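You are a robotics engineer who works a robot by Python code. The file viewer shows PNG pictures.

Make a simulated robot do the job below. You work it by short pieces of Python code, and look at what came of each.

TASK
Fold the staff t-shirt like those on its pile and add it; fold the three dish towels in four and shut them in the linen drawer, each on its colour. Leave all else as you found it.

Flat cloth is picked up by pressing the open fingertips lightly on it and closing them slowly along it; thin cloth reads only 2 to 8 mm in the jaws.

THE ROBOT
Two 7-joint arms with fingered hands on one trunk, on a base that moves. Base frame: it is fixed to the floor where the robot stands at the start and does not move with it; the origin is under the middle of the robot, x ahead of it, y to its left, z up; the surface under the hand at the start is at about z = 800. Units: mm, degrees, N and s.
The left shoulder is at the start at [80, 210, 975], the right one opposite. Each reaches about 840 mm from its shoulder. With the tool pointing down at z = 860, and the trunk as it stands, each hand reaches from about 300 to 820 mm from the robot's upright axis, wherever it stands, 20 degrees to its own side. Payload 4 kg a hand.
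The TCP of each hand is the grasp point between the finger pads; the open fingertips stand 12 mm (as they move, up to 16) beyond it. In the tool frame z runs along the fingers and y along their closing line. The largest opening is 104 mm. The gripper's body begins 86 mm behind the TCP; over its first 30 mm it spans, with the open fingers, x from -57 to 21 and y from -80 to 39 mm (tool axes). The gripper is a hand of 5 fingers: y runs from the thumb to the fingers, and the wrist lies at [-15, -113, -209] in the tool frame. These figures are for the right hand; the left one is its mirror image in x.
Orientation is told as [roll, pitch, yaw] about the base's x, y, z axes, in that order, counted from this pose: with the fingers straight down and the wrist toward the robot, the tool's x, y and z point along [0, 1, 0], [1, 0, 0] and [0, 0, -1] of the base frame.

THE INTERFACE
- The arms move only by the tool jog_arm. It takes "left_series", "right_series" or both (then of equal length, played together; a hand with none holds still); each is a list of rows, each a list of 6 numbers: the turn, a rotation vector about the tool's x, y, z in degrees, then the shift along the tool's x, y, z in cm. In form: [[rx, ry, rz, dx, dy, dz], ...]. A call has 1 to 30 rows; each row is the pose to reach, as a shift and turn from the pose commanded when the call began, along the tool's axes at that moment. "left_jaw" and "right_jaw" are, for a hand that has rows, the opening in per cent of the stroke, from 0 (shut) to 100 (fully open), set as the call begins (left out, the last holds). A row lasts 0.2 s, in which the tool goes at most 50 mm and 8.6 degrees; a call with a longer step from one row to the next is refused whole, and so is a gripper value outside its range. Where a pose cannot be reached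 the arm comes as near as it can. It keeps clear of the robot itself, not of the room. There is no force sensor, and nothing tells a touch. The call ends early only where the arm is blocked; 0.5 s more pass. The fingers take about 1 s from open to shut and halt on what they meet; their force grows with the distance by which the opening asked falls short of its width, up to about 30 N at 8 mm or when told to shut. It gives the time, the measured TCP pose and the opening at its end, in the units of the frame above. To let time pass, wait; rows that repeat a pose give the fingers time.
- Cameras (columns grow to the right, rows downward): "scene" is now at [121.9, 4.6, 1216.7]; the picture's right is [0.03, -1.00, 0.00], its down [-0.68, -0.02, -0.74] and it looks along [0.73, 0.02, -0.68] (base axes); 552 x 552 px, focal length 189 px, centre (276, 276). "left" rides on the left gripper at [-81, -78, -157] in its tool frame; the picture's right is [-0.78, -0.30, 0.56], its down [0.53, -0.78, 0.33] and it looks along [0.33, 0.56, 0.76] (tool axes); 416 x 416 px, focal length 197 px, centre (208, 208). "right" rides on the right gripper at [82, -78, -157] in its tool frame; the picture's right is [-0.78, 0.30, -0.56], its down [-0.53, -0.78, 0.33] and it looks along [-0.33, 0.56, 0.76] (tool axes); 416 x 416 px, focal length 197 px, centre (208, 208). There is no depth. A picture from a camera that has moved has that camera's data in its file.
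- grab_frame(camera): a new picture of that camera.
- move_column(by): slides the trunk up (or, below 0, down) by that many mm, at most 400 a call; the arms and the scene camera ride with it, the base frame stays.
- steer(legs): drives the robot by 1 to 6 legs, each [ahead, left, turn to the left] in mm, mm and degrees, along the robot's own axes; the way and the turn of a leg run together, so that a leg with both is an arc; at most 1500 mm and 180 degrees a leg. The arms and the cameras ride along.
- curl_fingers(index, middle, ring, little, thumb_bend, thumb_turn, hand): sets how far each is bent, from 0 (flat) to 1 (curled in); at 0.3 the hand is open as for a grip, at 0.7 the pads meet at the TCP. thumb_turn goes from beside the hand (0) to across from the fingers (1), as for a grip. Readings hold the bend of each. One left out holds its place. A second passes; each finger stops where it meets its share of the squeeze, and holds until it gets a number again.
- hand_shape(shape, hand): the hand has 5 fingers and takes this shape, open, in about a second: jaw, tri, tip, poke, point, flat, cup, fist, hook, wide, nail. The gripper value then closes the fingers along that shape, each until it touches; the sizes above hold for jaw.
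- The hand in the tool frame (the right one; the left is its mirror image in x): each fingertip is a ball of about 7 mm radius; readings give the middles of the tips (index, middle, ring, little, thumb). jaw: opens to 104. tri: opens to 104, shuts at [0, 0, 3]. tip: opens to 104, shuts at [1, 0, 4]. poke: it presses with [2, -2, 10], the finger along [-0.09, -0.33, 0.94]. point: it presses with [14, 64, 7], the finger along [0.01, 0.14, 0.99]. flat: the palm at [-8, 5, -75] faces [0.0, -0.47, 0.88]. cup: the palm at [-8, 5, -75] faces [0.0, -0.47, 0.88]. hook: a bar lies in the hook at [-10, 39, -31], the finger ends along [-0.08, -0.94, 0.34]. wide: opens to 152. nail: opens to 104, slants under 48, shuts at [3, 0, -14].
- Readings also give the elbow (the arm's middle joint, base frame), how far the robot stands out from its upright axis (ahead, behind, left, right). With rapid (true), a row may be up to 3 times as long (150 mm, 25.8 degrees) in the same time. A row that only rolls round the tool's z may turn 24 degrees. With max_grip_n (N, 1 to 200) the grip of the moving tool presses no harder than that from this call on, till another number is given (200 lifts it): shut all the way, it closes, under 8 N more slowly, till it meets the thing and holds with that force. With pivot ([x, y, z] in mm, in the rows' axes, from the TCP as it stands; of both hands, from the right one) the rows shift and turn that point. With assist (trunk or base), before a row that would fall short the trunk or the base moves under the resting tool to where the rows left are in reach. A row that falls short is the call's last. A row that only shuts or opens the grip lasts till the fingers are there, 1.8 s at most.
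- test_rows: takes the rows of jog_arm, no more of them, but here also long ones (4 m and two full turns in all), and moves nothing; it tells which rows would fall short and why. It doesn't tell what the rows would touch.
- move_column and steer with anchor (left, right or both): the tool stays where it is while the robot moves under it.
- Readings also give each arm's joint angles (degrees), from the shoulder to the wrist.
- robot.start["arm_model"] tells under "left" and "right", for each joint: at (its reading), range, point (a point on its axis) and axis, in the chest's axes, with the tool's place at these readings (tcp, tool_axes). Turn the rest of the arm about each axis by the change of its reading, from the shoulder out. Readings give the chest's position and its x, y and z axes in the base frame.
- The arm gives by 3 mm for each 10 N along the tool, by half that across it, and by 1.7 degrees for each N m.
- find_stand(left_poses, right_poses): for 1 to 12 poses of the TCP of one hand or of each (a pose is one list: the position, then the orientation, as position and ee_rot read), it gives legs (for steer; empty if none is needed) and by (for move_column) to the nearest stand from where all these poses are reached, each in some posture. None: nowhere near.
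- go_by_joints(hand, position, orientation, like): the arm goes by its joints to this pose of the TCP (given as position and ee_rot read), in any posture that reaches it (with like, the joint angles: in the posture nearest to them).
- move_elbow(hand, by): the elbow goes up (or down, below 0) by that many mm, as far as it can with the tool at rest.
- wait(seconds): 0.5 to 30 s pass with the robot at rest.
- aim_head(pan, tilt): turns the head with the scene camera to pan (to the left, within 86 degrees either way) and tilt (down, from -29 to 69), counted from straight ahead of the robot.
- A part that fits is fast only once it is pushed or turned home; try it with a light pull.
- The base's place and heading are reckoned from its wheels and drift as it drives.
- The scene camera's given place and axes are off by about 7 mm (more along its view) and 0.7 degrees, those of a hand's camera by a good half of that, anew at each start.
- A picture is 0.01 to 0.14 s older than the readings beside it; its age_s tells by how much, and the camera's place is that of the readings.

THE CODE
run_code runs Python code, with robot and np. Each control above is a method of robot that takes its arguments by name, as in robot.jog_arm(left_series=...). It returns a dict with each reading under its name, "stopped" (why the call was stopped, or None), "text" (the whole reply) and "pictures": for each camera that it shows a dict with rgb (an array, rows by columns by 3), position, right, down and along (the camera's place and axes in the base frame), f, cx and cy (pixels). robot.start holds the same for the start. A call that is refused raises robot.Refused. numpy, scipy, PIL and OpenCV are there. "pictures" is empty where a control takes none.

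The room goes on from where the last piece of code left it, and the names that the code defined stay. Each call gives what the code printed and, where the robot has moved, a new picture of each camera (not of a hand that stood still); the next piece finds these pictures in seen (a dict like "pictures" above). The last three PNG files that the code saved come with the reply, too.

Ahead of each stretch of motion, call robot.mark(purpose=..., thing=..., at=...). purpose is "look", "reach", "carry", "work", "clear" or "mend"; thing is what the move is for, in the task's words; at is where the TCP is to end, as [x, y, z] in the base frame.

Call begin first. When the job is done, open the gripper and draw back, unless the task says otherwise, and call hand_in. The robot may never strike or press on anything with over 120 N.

Request:
begin()

```text
The code runs in /workdir/runs/start0.
time_s: 0.0
left_position: [339.9, 310.4, 870.3]
left_ee_rot: [0.0, 0.1, 0.1]
left_finger_gap: 103.3
left_shape: jaw
left_bend: [0.3, 0.3, 0.3, 0.3, 0.3, 0.97]
left_fingertips: [[-5.6, 57.6, 3.7], [11.1, 58.6, 3.0], [28.0, 59.6, 0.5], [42.7, 57.2, -18.6], [0.0, -58.6, 1.9]]
left_joint angles: [-101.7, -66.5, 142.3, 131.1, 76.9, -114.8, 29.9]
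left_elbow: [124.2, 476.9, 840.8]
right_position: [581.0, -92.7, 815.4]
right_ee_rot: [0.0, 0.1, 0.0]
right_finger_gap: 103.0
right_shape: jaw
right_bend: [0.3, 0.3, 0.3, 0.3, 0.3, 0.97]
right_fingertips: [[6.7, 57.4, 3.1], [-10.6, 59.2, 4.3], [-28.1, 59.3, -0.3], [-42.8, 57.0, -18.5], [0.5, -58.8, 2.6]]
right_joint angles: [-30.1, 55.6, 22.2, 88.4, -25.2, -101.4, -3.0]
right_elbow: [279.4, -83.5, 791.3]
trunk travel left (down, up): [-350.0, 490.0]
robot x, y, heading: [0.7, 0.3, 0.2]
stands out: [658.0, 270.0, 551.0, 297.0]
chest position: [0.7, 1.8, 975.3]
chest axes: [[1.0, 0.0, -0.0023], [0.0, 1.0, -0.0012], [0.0023, 0.0012, 1.0]]
head pan, tilt: [2.0, 42.5]
at 0 s; pictures: scene, right, left
```

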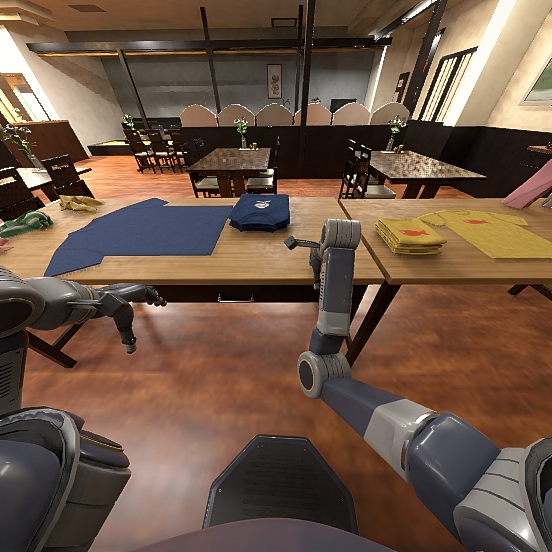

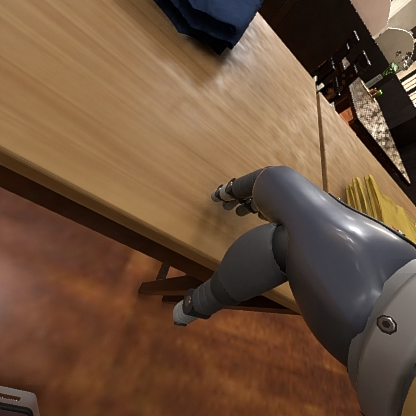

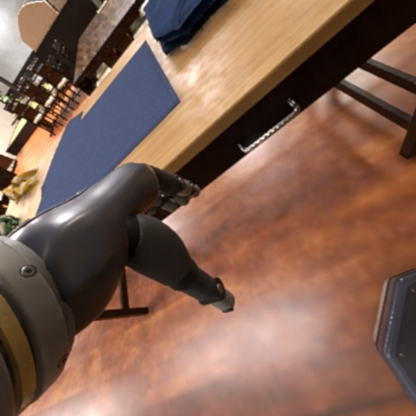

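```python
from PIL import Image
import numpy as np, json
print(robot.start.keys())
print(json.dumps(robot.start['arm_model'], default=lambda o: np.array(o).tolist()))
p=robot.start['pictures']['scene']
print({k:v for k,v in p.items() if k!='rgb'})
im=Image.fromarray(p['rgb'])
im.crop((0,160,300,330)).resize((1500,850),Image.LANCZOS).save('a.png')
im.crop((270,160,552,330)).resize((1410,850),Image.LANCZOS).save('b.png')
print([m for m in dir(robot) if not m.startswith('_')])
```

```text
dict_keys(['stopped', 'text', 'time_s', 'left_position', 'left_ee_rot', 'left_finger_gap', 'left_shape', 'left_bend', 'left_fingertips', 'left_joint angles', 'left_elbow', 'right_position', 'right_ee_rot', 'right_finger_gap', 'right_shape', 'right_bend', 'right_fingertips', 'right_joint angles', 'right_elbow', 'trunk travel left (down, up)', 'robot x, y, heading', 'stands out', 'chest position', 'chest axes', 'head pan, tilt', 'pictures', 'arm_model'])
{"left": {"at": [-101.74, -66.51, 142.31, 131.12, 76.93, -114.78, 29.89], "range": [[-107.0, 107.0], [-66.0, 124.0], [-147.0, 147.0], [2.0, 147.0], [-164.0, 164.0], [-115.0, 115.0], [-172.0, 172.0]], "point": [[77.6, 208.7, 70.5], [77.8, 208.8, 0.5], [94.7, 289.6, -35.2], [120.8, 474.6, -133.2], [145.3, 415.2, -59.1], [221.7, 322.9, 106.0], [264.0, 323.0, 50.2]], "axis": [[-0.0023, -0.0012, 1.0], [-0.9791, 0.2035, -0.002], [-0.1875, -0.8984, 0.3971], [0.7265, -0.3989, -0.5595], [-0.3747, 0.4526, -0.8092], [-0.3968, -0.8671, -0.3012], [-0.6037, -0.0006, 0.7972]], "slides": [false, false, false, false, false, false, false], "tcp": [335.7, 308.0, -102.9], "tool_axes": [[-0.0004, 1.0, 0.0004], [1.0, 0.0004, 0.0024], [0.0024, 0.0004, -1.0]]}, "right": {"at": [-30.12, 55.64, 22.19, 88.35, -25.2, -101.42, -3.04], "range": [[-107.0, 107.0], [-66.0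, 124.0], [-147.0, 147.0], [2.0, 147.0], [-164.0, 164.0], [-115.0, 115.0], [-172.0, 172.0]], "point": [[77.6, -211.3, 70.0], [77.8, -211.2, 0.0], [142.2, -173.9, -50.6], [279.6, -85.4, -184.0], [329.0, -98.9, -100.4], [463.7, -109.8, 52.5], [506.0, -109.7, -3.3]], "axis": [[0.0023, 0.0012, -1.0], [0.5019, -0.865, 0.0001], [0.7153, 0.415, -0.5623], [0.2811, -0.9075, -0.3122], [0.6601, -0.0534, 0.7493], [-0.0424, -0.9985, -0.0338], [0.6044, 0.0013, -0.7966]], "slides": [false, false, false, false, false, false, false], "tcp": [577.9, -94.4, -156.3], "tool_axes": [[0.0002, 1.0, 0.0018], [1.0, -0.0002, 0.0033], [0.0033, 0.0018, -1.0]]}}
{'position': array([ 121.9,    4.6, 1216.7]), 'right': array([ 0.0347, -0.9994,  0.0012]), 'down': array([-0.6774, -0.0244, -0.7352]), 'along': array([ 0.7348,  0.0247, -0.6779]), 'f': 188.6, 'cx': 276.0, 'cy': 276.0, 'age_s': 0.038}
['Refused', 'start']
at 0 s; pictures: a.png, b.png
```

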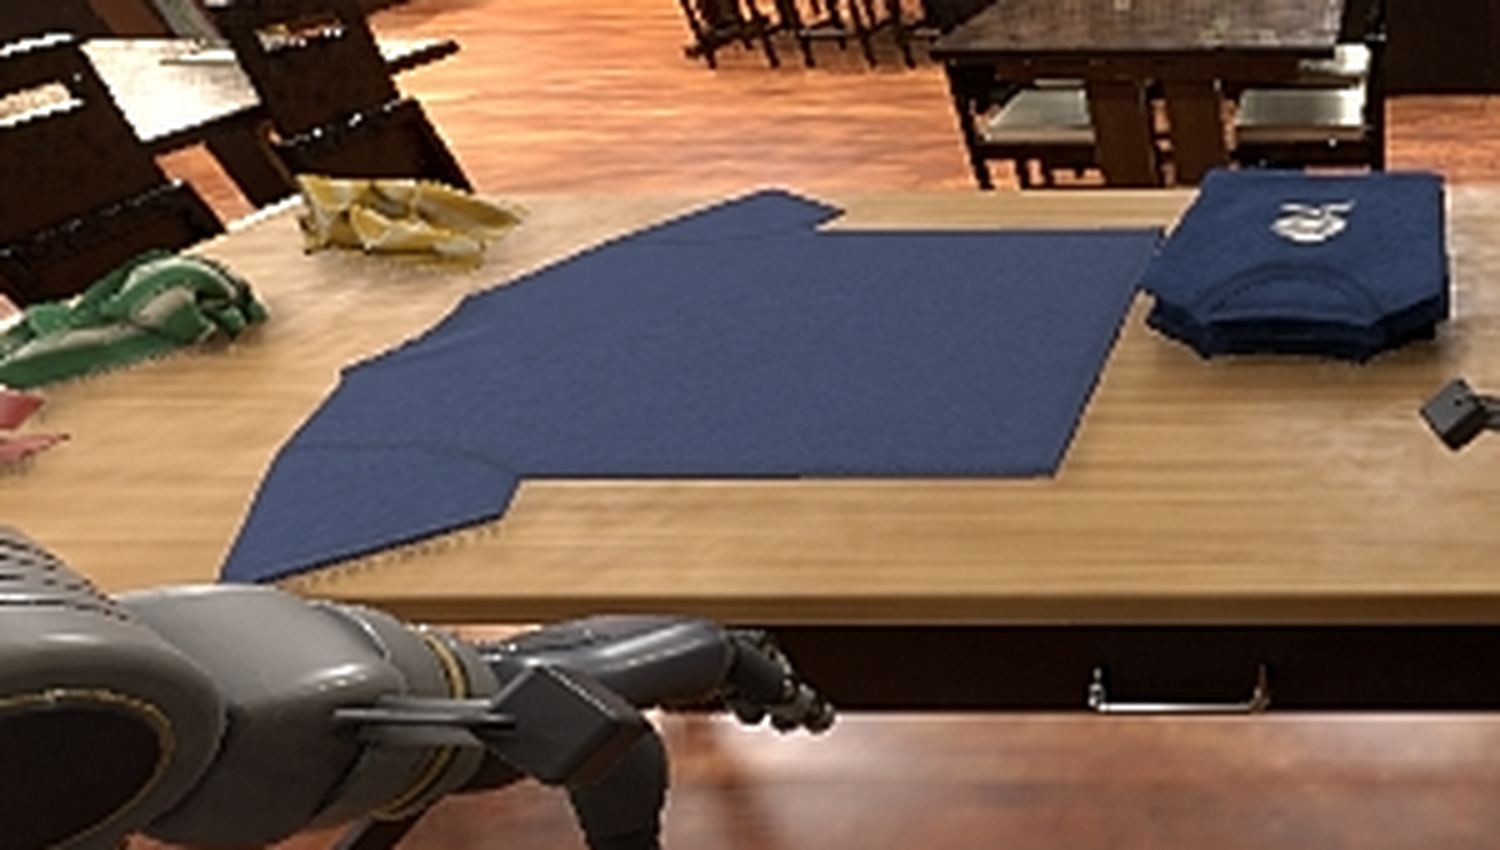

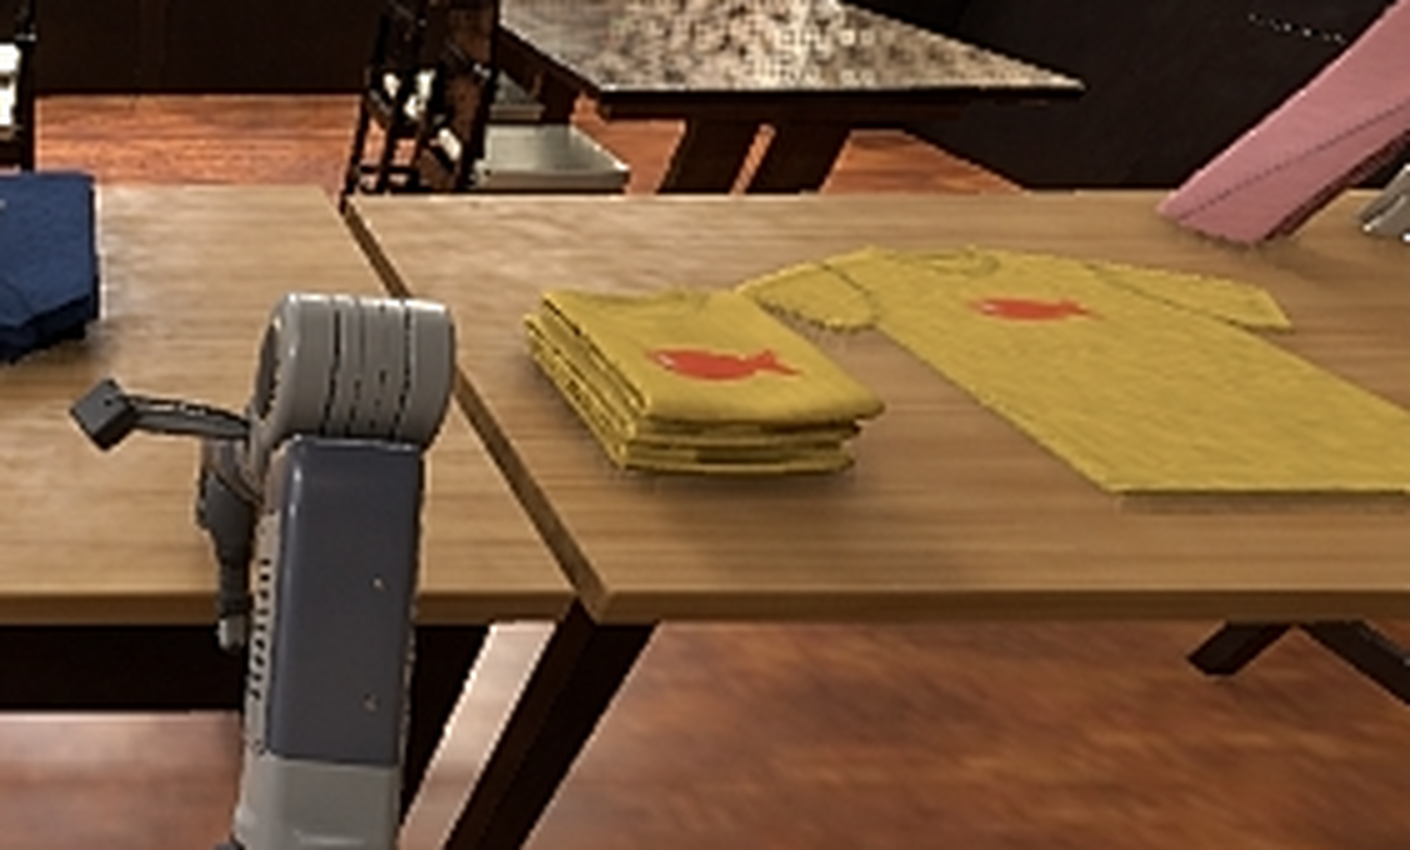

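```python
import cv2, time
from scipy.spatial.transform import Rotation as Rot
PICS={'start':robot.start['pictures']}
def ray(p,u,v):
    d=np.array(p['along'])+np.array(p['right'])*(u-p['cx'])/p['f']+np.array(p['down'])*(v-p['cy'])/p['f']
    return d/np.linalg.norm(d)
def hit(p,u,v,z):
    d=ray(p,u,v); o=np.array(p['position']); return o+d*(z-o[2])/d[2]
def proj(p,X):
    d=np.array(X,float)-np.array(p['position']); zz=d@np.array(p['along'])
    return np.stack([p['cx']+p['f']*(d@np.array(p['right']))/zz,p['cy']+p['f']*(d@np.array(p['down']))/zz],-1)
def crop(p,box,s,name):
    im=Image.fromarray(p['rgb']).crop(box); im=im.resize((int(im.width*s),int(im.height*s)),Image.LANCZOS); im.save(name)
robot.mark(purpose='look',thing='dish towels and the table',at=[340,310,870])
r=robot.aim_head(pan=48,tilt=30)
print(r['text'])
PICS['L']=robot.grab_frame(camera='scene')['pictures']['scene']
crop(PICS['L'],(60,140,460,400),3.5,'a.png')
```

```text
time_s: 1.5
left_position: [339.9, 310.3, 870.5]
left_ee_rot: [-0.1, 0.2, 0.1]
left_finger_gap: 103.3
left_shape: jaw
left_bend: [0.3, 0.3, 0.3, 0.3, 0.3, 0.97]
left_fingertips: [[-5.6, 57.6, 3.7], [11.1, 58.6, 3.0], [28.0, 59.6, 0.5], [42.7, 57.2, -18.6], [0.0, -58.6, 1.9]]
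left_joint angles: [-101.8, -66.6, 142.3, 131.1, 77.0, -114.8, 30.0]
left_elbow: [124.2, 476.9, 840.8]
right_position: [581.0, -92.5, 815.2]
right_ee_rot: [-0.1, 0.1, 0.0]
right_finger_gap: 103.0
right_shape: jaw
right_bend: [0.3, 0.3, 0.3, 0.3, 0.3, 0.97]
right_fingertips: [[6.7, 57.4, 3.1], [-10.6, 59.2, 4.3], [-28.1, 59.3, -0.3], [-42.8, 57.0, -18.5], [0.5, -58.8, 2.6]]
right_joint angles: [-30.1, 55.7, 22.1, 88.3, -25.3, -101.4, -3.0]
right_elbow: [279.4, -83.5, 791.3]
trunk travel left (down, up): [-350.0, 490.0]
robot x, y, heading: [0.7, 0.3, 0.2]
stands out: [658.0, 270.0, 551.0, 297.0]
chest position: [0.7, 1.8, 975.3]
chest axes: [[1.0, 0.0, -0.0022], [0.0, 1.0, -0.0013], [0.0022, 0.0013, 1.0]]
head pan, tilt: [47.9, 30.1]
at 2 s; pictures: scene, a.png
```

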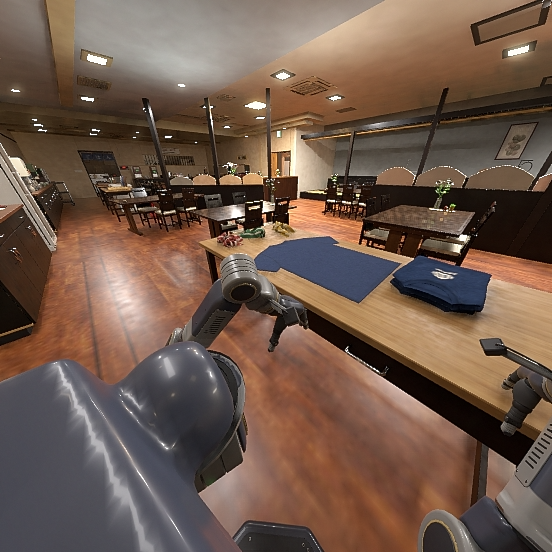

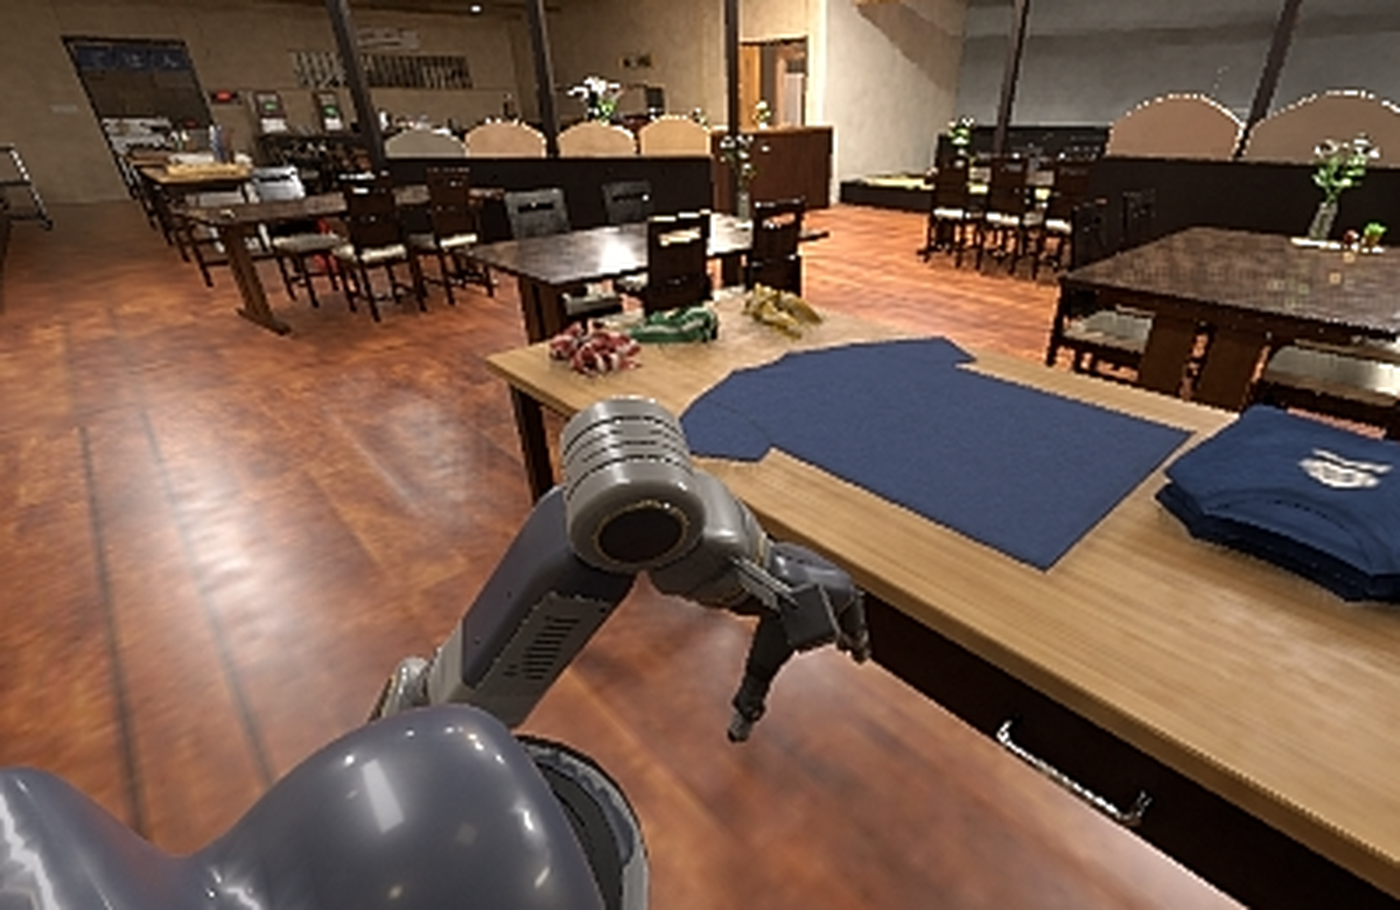

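```python
def tri(obs):
    A=np.zeros((3,3));b=np.zeros(3)
    for p,u,v in obs:
        d=ray(p,u,v);M=np.eye(3)-np.outer(d,d);A+=M;b+=M@np.array(p['position'])
    X=np.linalg.solve(A,b)
    return X.round(1),[ (proj(p,X)-[u,v]).round(1).tolist() for p,u,v in obs]
S=PICS['start']
crop(S['left'],(100,0,340,180),5,'a.png')
crop(S['right'],(140,0,416,240),4,'b.png')
print(PICS['L']['position'])
print(tri([(S['scene'],211.2,255.2),(S['left'],180.5,102)]))
print(tri([(S['scene'],232.8,205.9),(S['left'],146,41)]))
print(tri([(S['scene'],219,301.5),(S['left'],246,152)]))
print(tri([(S['scene'],253.5,301.5),(S['left'],299,111)]))
```

```text
[  98.   74. 1237.]
(array([717.7, 288.8, 785.6]), [[-2.7, -3.1], [6.7, 1.8]])
(array([1166.8,  299.7,  799.8]), [[-3.0, -2.7], [6.2, 0.7]])
(array([586. , 240.3, 662.4]), [[-0.4, -2.7], [3.3, 3.0]])
(array([586.4, 106.8, 666.5]), [[-0.3, -2.5], [3.2, 3.3]])
at 2 s; pictures: a.png, b.png
```

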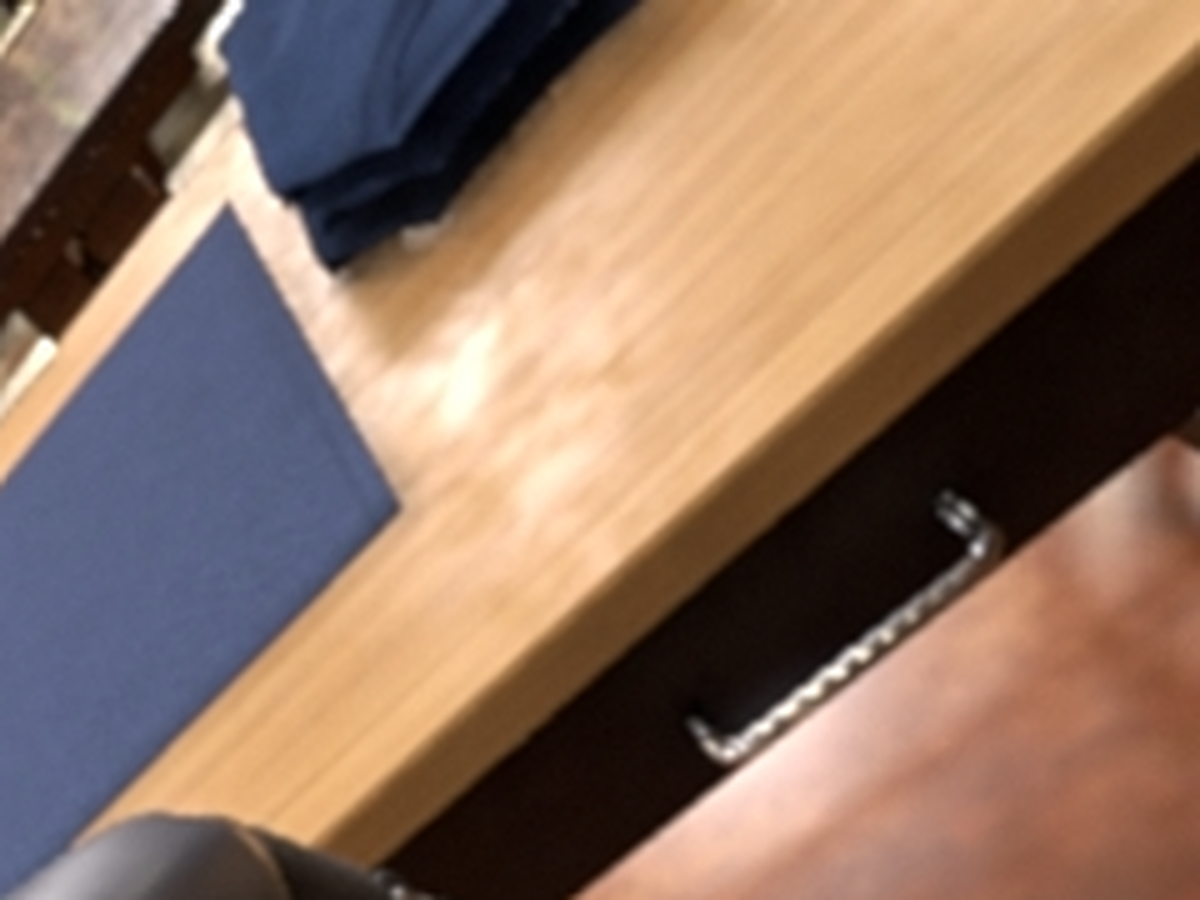

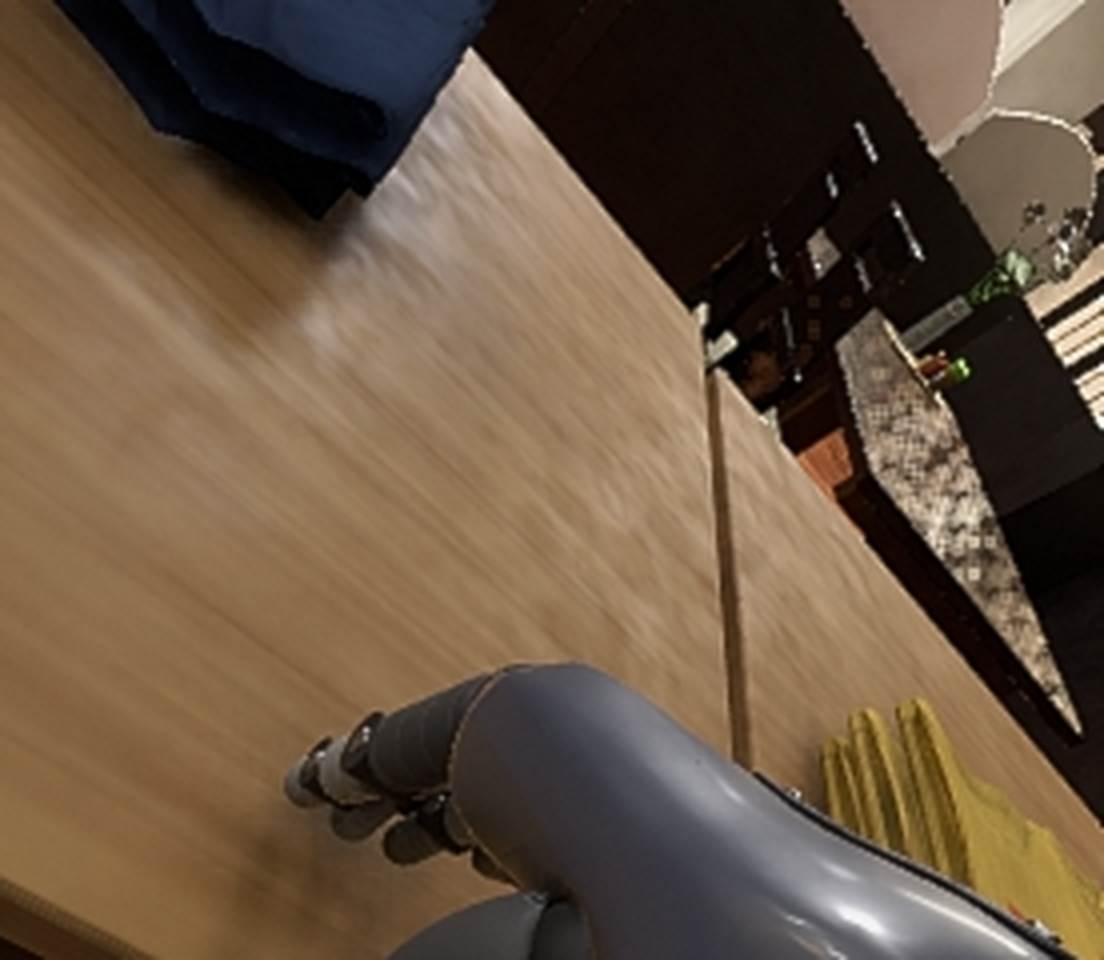

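```python
R0=np.array([[0,1,0],[1,0,0],[0,0,-1]],float).T
def Rof(e): return Rot.from_euler('xyz',e,degrees=True).as_matrix()@R0
def eul(R): return Rot.from_matrix(R@R0.T).as_euler('xyz',degrees=True)
def tips(r,h): return np.array(r[h+'_position'])+np.array(r[h+'_fingertips'])@Rof(r[h+'_ee_rot']).T
def overlay(p,pts,box,s,name,col=(255,0,0),lines=None):
    im=Image.fromarray(p['rgb']).crop(box); im=im.resize((int(im.width*s),int(im.height*s)),Image.LANCZOS)
    a=np.array(im).copy()
    for X in pts:
        u,v=proj(p,X); cv2.circle(a,(int((u-box[0])*s),int((v-box[1])*s)),4,col,-1)
    Image.fromarray(a).save(name)
s=robot.start
overlay(S['scene'],list(tips(s,'left'))+list(tips(s,'right')),(100,200,380,380),5,'a.png')
overlay(S['left'],list(tips(s,'left')),(130,150,290,330),5,'b.png')
overlay(S['right'],list(tips(s,'right')),(140,160,300,340),5,'c.png')
for c in ('left','right'):
    print({k:v for k,v in S[c].items() if k!='rgb'})
```

```text
{'position': array([ 262.6,  228.5, 1026.6]), 'right': array([-0.2967, -0.7777, -0.5542]), 'down': array([-0.7778,  0.5336, -0.3323]), 'along': array([ 0.5541,  0.3325, -0.7631]), 'f': 196.7, 'cx': 208.0, 'cy': 208.0, 'age_s': 0.038}
{'position': array([504.7,  -9.5, 972.4]), 'right': array([ 0.2966, -0.7752,  0.5578]), 'down': array([-0.7774, -0.5352, -0.3304]), 'along': array([ 0.5547, -0.3355, -0.7614]), 'f': 196.7, 'cx': 208.0, 'cy': 208.0, 'age_s': 0.043}
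at 2 s; pictures: a.png, b.png, c.png
```

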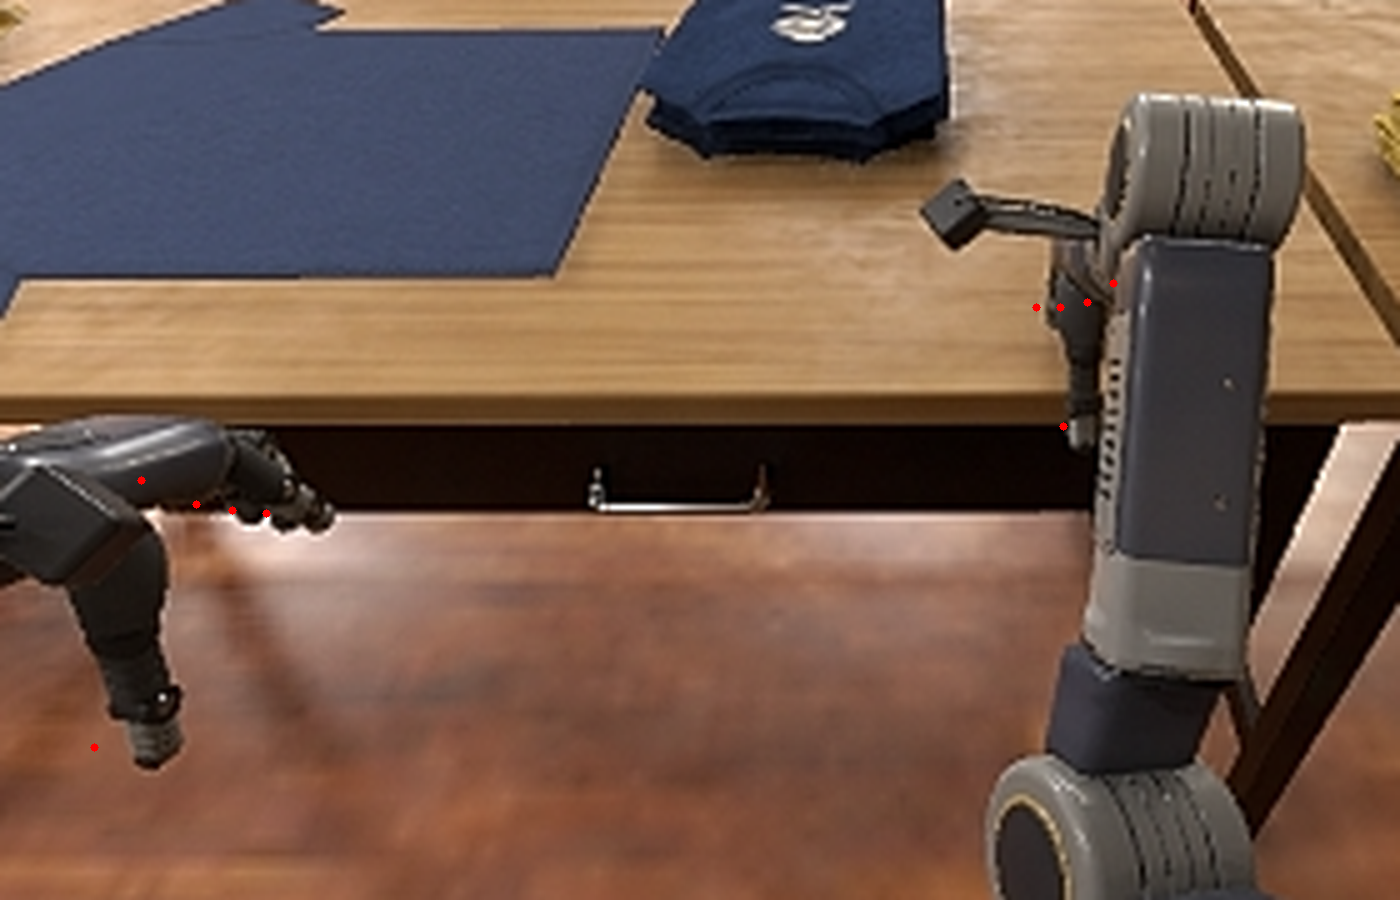

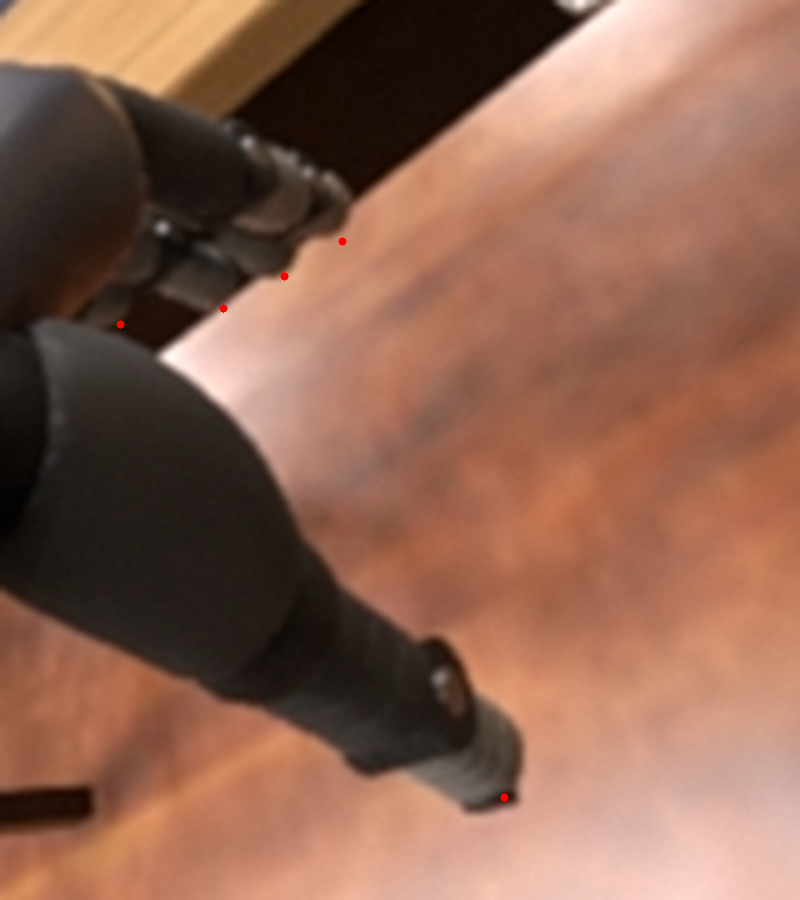

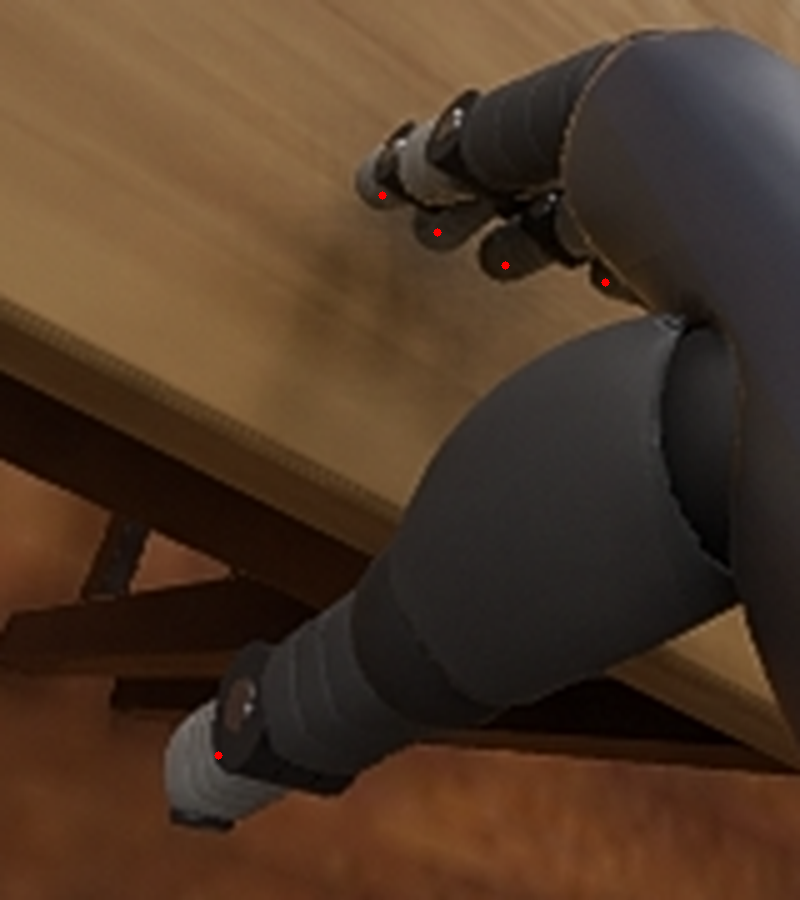

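```python
LOG=[]
def snap(tag,cams=('scene','left','right')):
    out={}
    for c in cams:
        g=robot.grab_frame(camera=c); out[c]=g['pictures'][c]
    out['r']={k:v for k,v in g.items() if k not in('pictures','text')}
    PICS[tag]=out; return out
robot.mark(purpose='look',thing='staff t-shirt and its pile',at=[581,-93,1065])
r=robot.move_column(by=250)
r=robot.aim_head(pan=15,tilt=45)
print(r['text'])
o=snap('up'); print(o['r'].keys())
crop(o['scene'],(100,170,420,350),4.5,'a.png')
```

```text
time_s: 6.5
left_position: [339.9, 310.4, 1117.9]
left_ee_rot: [-0.1, 0.2, 0.1]
left_finger_gap: 103.3
left_shape: jaw
left_bend: [0.3, 0.3, 0.3, 0.3, 0.3, 0.97]
left_fingertips: [[-5.6, 57.6, 3.7], [11.1, 58.6, 3.0], [28.0, 59.6, 0.5], [42.7, 57.2, -18.6], [0.0, -58.6, 1.9]]
left_joint angles: [-101.7, -66.5, 142.3, 131.1, 77.1, -114.8, 29.9]
left_elbow: [123.0, 475.9, 1090.0]
right_position: [581.1, -92.6, 1065.7]
right_ee_rot: [-0.1, 0.1, 0.0]
right_finger_gap: 103.0
right_shape: jaw
right_bend: [0.3, 0.3, 0.3, 0.3, 0.3, 0.97]
right_fingertips: [[6.7, 57.4, 3.1], [-10.6, 59.2, 4.3], [-28.1, 59.3, -0.3], [-42.8, 57.0, -18.5], [0.5, -58.8, 2.6]]
right_joint angles: [-30.1, 55.6, 22.2, 88.4, -25.3, -101.5, -3.1]
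right_elbow: [278.6, -83.2, 1038.2]
trunk travel left (down, up): [-600.0, 240.0]
robot x, y, heading: [0.7, 0.3, 0.2]
stands out: [658.0, 270.0, 551.0, 297.0]
chest position: [3.5, 2.2, 1225.4]
chest axes: [[1.0, 0.0, -0.0023], [0.0, 1.0, -0.0013], [0.0023, 0.0013, 1.0]]
head pan, tilt: [15.0, 45.0]
dict_keys(['stopped', 'taken'])
at 6 s; pictures: scene, right, left, a.png
```

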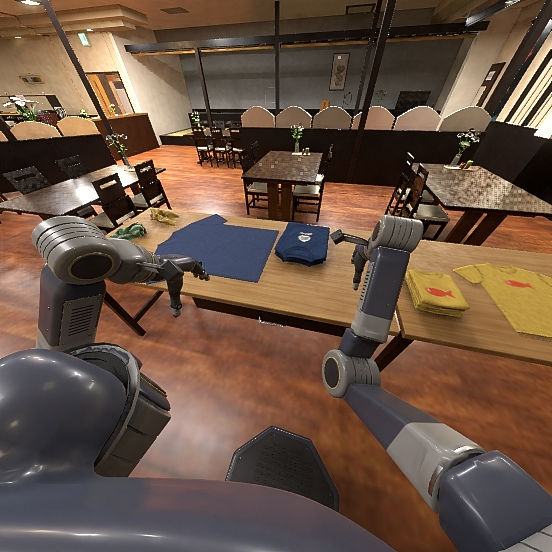

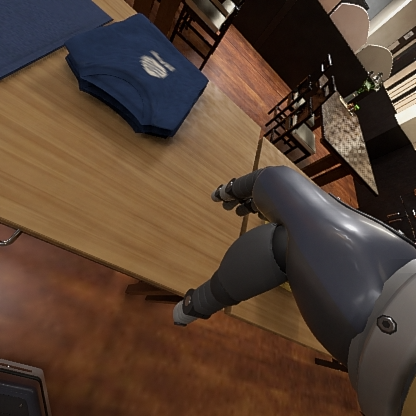

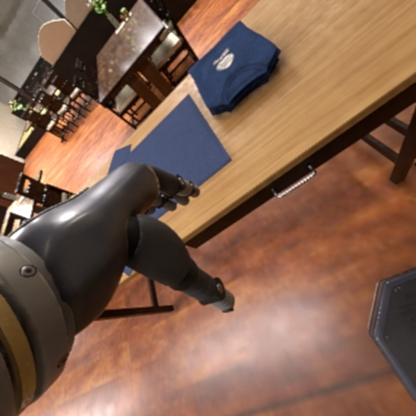

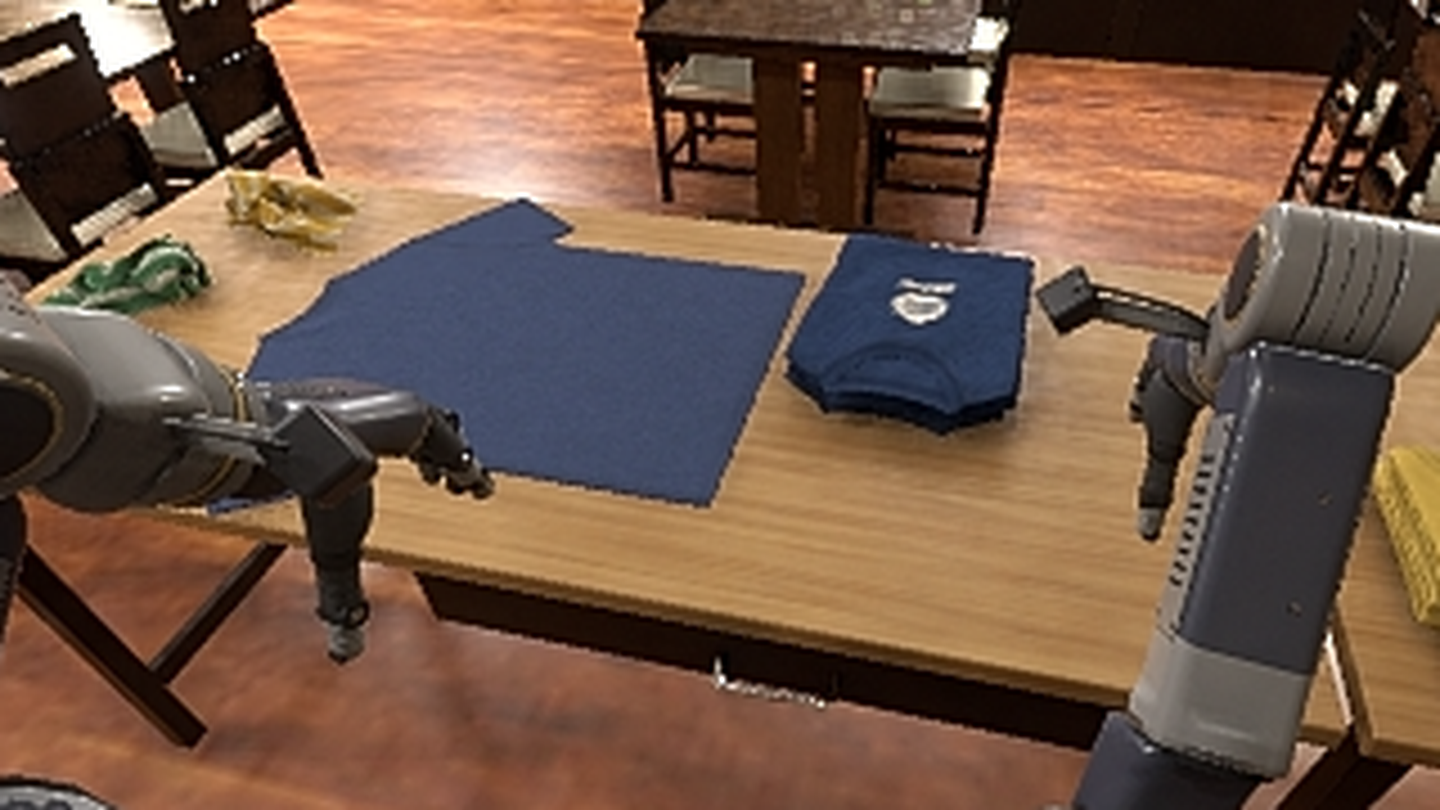

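```python
PICS['up']['r']={k:v for k,v in r.items() if k not in('pictures','text')}
def gcrop(p,box,s,name,step=10,gamma=1.0,pts=None):
    im=Image.fromarray(p['rgb']).crop(box); im=im.resize((int(im.width*s),int(im.height*s)),Image.BICUBIC)
    a=np.array(im).astype(float); a=(255*(a/255)**gamma).astype(np.uint8).copy()
    for u in range(-(-box[0]//step)*step,box[2],step):
        x=int((u-box[0])*s); cv2.line(a,(x,0),(x,8),(255,255,0),1); cv2.putText(a,str(u),(x+2,20),0,0.4,(255,255,0),1)
    for v in range(-(-box[1]//step)*step,box[3],step):
        y=int((v-box[1])*s); cv2.line(a,(0,y),(8,y),(255,255,0),1); cv2.putText(a,str(v),(10,y+4),0,0.4,(255,255,0),1)
    if pts is not None:
        for X in pts:
            u,v=proj(p,X); cv2.circle(a,(int((u-box[0])*s),int((v-box[1])*s)),3,(255,0,0),-1)
    Image.fromarray(a).save(name)
gcrop(o['right'],(0,0,280,200),5,'a.png',gamma=0.6)
gcrop(o['left'],(100,0,340,220),5,'b.png',gamma=0.7)
```

```text
at 6 s; pictures: a.png, b.png
```

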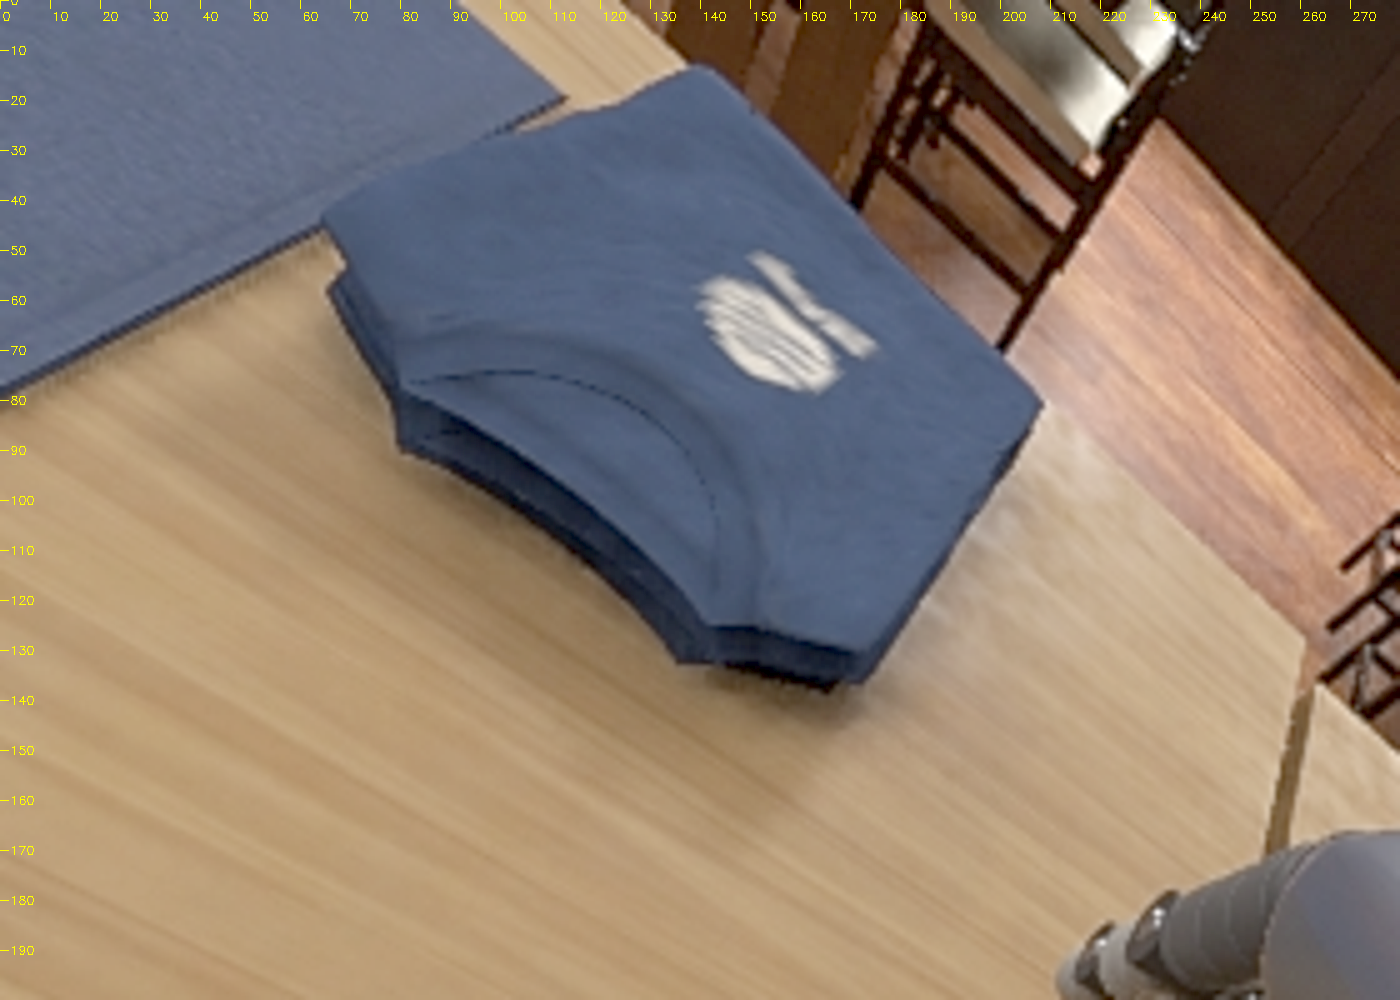

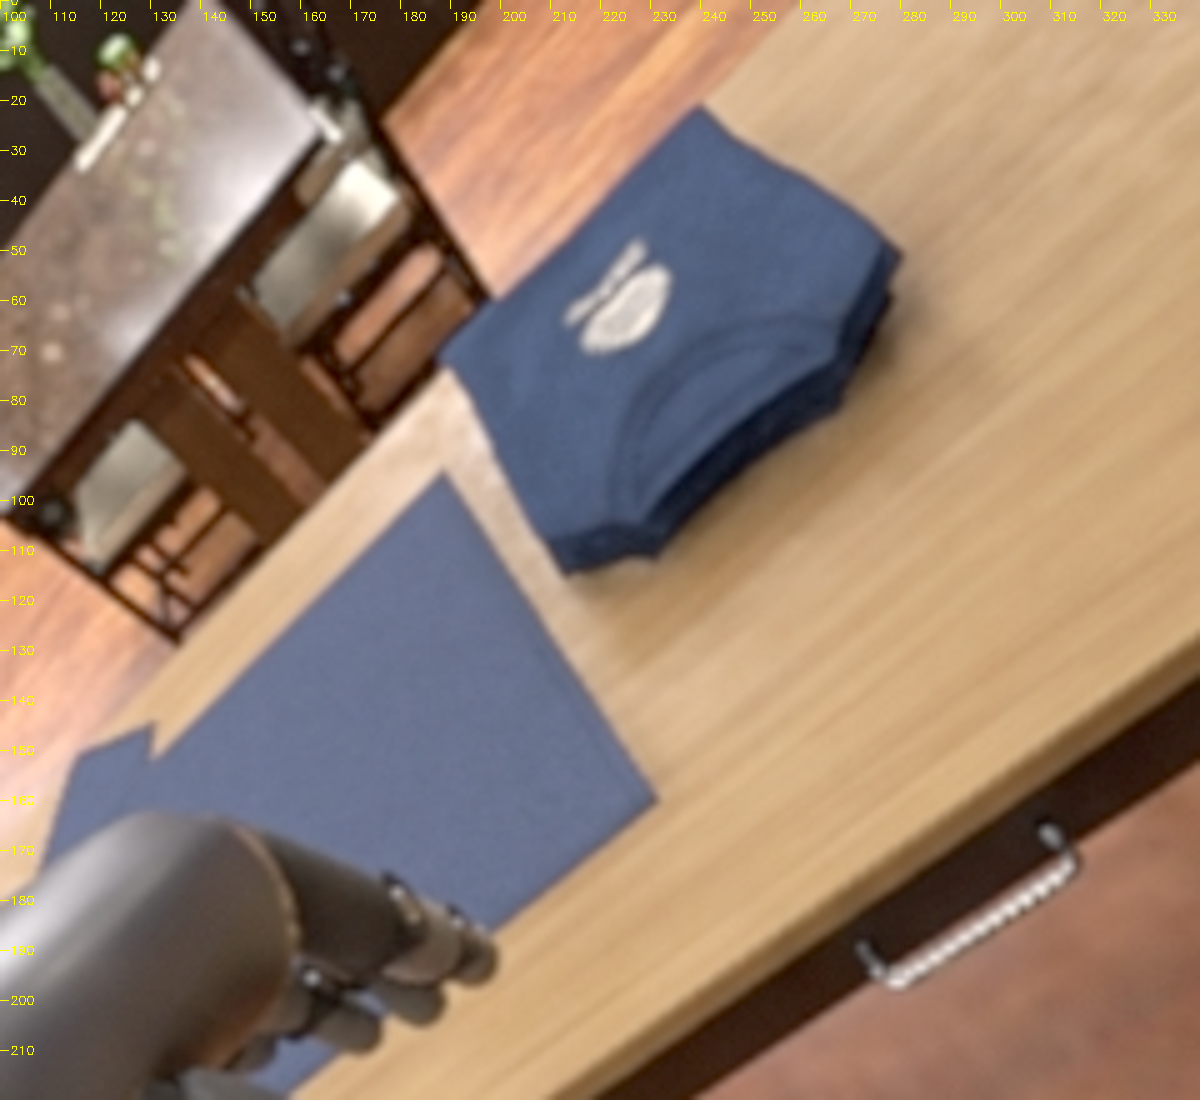

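```python
from scipy.optimize import least_squares
IM={'ss':(S['scene'],'scene'),'sl':(S['left'],'left'),'sr':(S['right'],'right'),'L':(PICS['L'],'scene'),
    'us':(o['scene'],'scene'),'ul':(o['left'],'left'),'ur':(o['right'],'right')}
TR={
'A':{'ss':(211.2,255.0),'sl':(180.2,101.8),'L':(359.1,303.1),'us':(257.8,282.4),'ul':(231.6,160)},
'B':{'ss':(232.8,205.9),'sl':(145.8,40.5),'L':(400.6,263.7),'us':(279.1,230.7),'ul':(188.6,93.8),'ur':(113.4,19.4)},
'C':{'ss':(163.2,206.3),'L':(333.4,244.6),'us':(222.9,224.4),'ul':(130,152.4)},
'D':{'ss':(169,202.2),'L':(339.1,243.4),'us':(227.3,220.9),'ul':(131.4,144)},
'E':{'ss':(288.8,194.8),'us':(329.6,227.6),'ul':(240,20.6),'ur':(208.8,80.8)},
'F':{'ss':(241.4,194.2),'us':(288.4,222.4),'ul':(187.6,71.4),'ur':(140,12.6),'L':(418.6,255.7)},
'G':{'ur':(153.2,67),'ul':(225,61.8),'us':(304.2,238.2),'ss':(262,205.3)},
'H':{'ss':(219.4,301.5),'sl':(244.6,151.2),'ul':(278.5,196.5),'us':(260,322),'L':(345.7,350.9)},
'I':{'ss':(253.3,301.5),'sl':(298.4,109.5),'ul':(314.5,173),'us':(284,326.2),'L':(384.9,374.9)},
}
sift=cv2.SIFT_create(4000,contrastThreshold=0.02)
def feats(p):
    g=cv2.cvtColor(p['rgb'],cv2.COLOR_RGB2GRAY); g=cv2.resize(g,None,fx=2,fy=2,interpolation=cv2.INTER_CUBIC)
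    k,d=sift.detectAndCompute(g,None); return np.array([(np.array(x.pt)+0.25)/2 for x in k]),d
FE={k:feats(v[0]) for k,v in IM.items()}
import itertools
M=[]
for a,b in itertools.combinations(IM,2):
    ms=cv2.BFMatcher().knnMatch(FE[a][1],FE[b][1],k=2); n=0
    for m,m2 in ms:
        if m.distance<0.7*m2.distance:
            ua=FE[a][0][m.queryIdx];ub=FE[b][0][m.trainIdx]
            if np.linalg.norm(ua-ub)<3: continue
            M.append((a,b,ua,ub)); n+=1
    print(a,b,n,end='; ')
def corr(p,e):
    Rc=np.array([p['right'],p['down'],p['along']]).T
    q=dict(p); Rn=Rc@Rot.from_rotvec(np.radians(e[:3])).as_matrix()
    q['position']=np.array(p['position'])+Rc@e[3:6]; q['right'],q['down'],q['along']=Rn.T
    return q
def rays(p,uv):
    uv=np.atleast_2d(uv); d=np.array(p['along'])[None]+np.outer((uv[:,0]-p['cx'])/p['f'],p['right'])+np.outer((uv[:,1]-p['cy'])/p['f'],p['down'])
    return d/np.linalg.norm(d,axis=1)[:,None]
def tri2(obs):
    A=np.zeros((3,3));b=np.zeros(3)
    for p,u,v in obs:
        d=ray(p,u,v);Mx=np.eye(3)-np.outer(d,d);A+=Mx;b+=Mx@np.array(p['position'])
    return np.linalg.solve(A,b)
tl,trr=tips(s,'left'),tips(s,'right')
KN=[('ss',tl[4],(131.2,349.0)),('ss',tl[0],(163.8,303.2)),('ss',trr[4],(316.3,287.3)),
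    ('sl',tl[0],(195.4,191.5)),('sl',tl[1],(183.5,200)),('sl',tl[2],(171.8,206.3)),
    ('sr',trr[0],(216,196.8)),('sr',trr[1],(227.5,205.5)),('sr',trr[2],(240.5,211.5))]
grp={}
for a,b,ua,ub in M: grp.setdefault((a,b),[]).append((ua,ub))
grp={k:(np.array([x[0] for x in v]),np.array([x[1] for x in v])) for k,v in grp.items()}
def res(x,det=False):
    E={'scene':x[:6],'left':x[6:12],'right':x[12:18]}
    P={k:corr(v[0],E[v[1]]) for k,v in IM.items()}
    out=[]
    for n,t in TR.items():
        X=tri2([(P[k],*uv) for k,uv in t.items()])
        e=[proj(P[k],X)-uv for k,uv in t.items()]
        if det: print(n,X.round(1),np.round(e,1).tolist())
        out+=list(np.ravel(e)/0.6)
    for k,X,uv in KN:
        e=proj(P[k],X)-uv; out+=list(e/1.2)
        if det: print(k,e.round(1))
    for (a,b),(ua,ub) in grp.items():
        da,db=rays(P[a],ua),rays(P[b],ub); t=P[b]['position']-P[a]['position']; t/=np.linalg.norm(t)
        n=np.cross(t,da); n/=np.linalg.norm(n,axis=1)[:,None]
        e=(n*db).sum(1)*190; out+=list(e/0.8)
        if det: print(a,b,len(e),np.median(abs(e)).round(2))
    pri=np.array([.7,.7,.7,7,7,12]+[.4,.4,.4,4,4,6]*2)
    return np.r_[out,x/pri]
sol=least_squares(res,np.zeros(18),loss='cauchy',f_scale=2.0)
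print(sol.x.round(2).reshape(3,6)); _=res(sol.x,True)
```

```text
ss sl 40; ss sr 51; ss L 69; ss us 121; ss ul 62; ss ur 47; sl sr 8; sl L 7; sl us 5; sl ul 48; sl ur 15; sr L 20; sr us 12; sr ul 26; sr ur 42; L us 49; L ul 61; L ur 37; us ul 81; us ur 54; ul ur 18; [[  0.57  -0.38   0.19 -11.72 -10.25 -17.84]
 [  0.45   0.52   0.09   0.47   8.07  19.66]
 [  0.3   -0.3    0.77   3.45   1.77  12.04]]
A [716.6 299.5 790.5] [[0.2, 1.4], [-1.0, -2.4], [-0.4, 0.7], [-0.1, 0.0], [-1.1, -0.8]]
B [1220.5  317.5  789.8] [[0.2, 0.6], [-0.3, -1.1], [-0.2, 0.6], [0.0, 0.0], [-1.1, -0.5], [-0.1, 0.3]]
C [1180.8  721.4  802.3] [[-0.5, 0.1], [0.1, 0.5], [-0.1, 0.1], [-0.5, -0.7]]
D [1216.8  699.3  811. ] [[-0.3, 0.4], [0.5, 0.0], [0.4, 0.4], [-1.1, -0.2]]
E [1238.5  -12.4  848.7] [[-0.2, 0.9], [0.1, 0.5], [-0.6, -1.8], [0.2, -0.5]]
F [1240.5  258.9  852.3] [[0.6, 0.4], [0.0, -0.2], [-0.2, -1.1], [-0.8, -0.4], [-0.8, 0.3]]
G [1078.6  127.6  850.2] [[0.2, -0.5], [-0.1, -1.4], [-0.2, 0.1], [-0.1, 0.9]]
H [559.9 244.6 697. ] [[0.3, 0.8], [1.2, -0.8], [0.1, 0.5], [-0.7, -0.9], [0.4, 0.0]]
I [570.8 122.7 689.6] [[-0.3, 0.6], [0.2, -0.6], [0.6, -1.3], [0.6, -0.4], [-2.2, -0.2]]
ss [2.6 4.4]
ss [0.6 4.8]
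ss [0.5 2.8]
sl [-0.1 -0.4]
sl [-0.8 -0.9]
sl [-2.4 -0.1]
sr [-1.4  1. ]
sr [-0.9  0. ]
sr [0.4 0.8]
ss sl 40 57.51
ss sr 51 63.14
ss L 69 5.73
ss us 121 2.83
ss ul 62 72.13
ss ur 47 30.32
sl sr 8 26.29
sl L 7 76.4
sl us 5 127.43
sl ul 48 0.76
sl ur 15 95.1
sr L 20 70.68
sr us 12 49.95
sr ul 26 110.23
sr ur 42 63.33
L us 49 52.25
L ul 61 24.92
L ur 37 60.55
us ul 81 22.1
us ur 54 30.7
ul ur 18 18.43
at 6 s; pictures: none, as the robot has not moved
```

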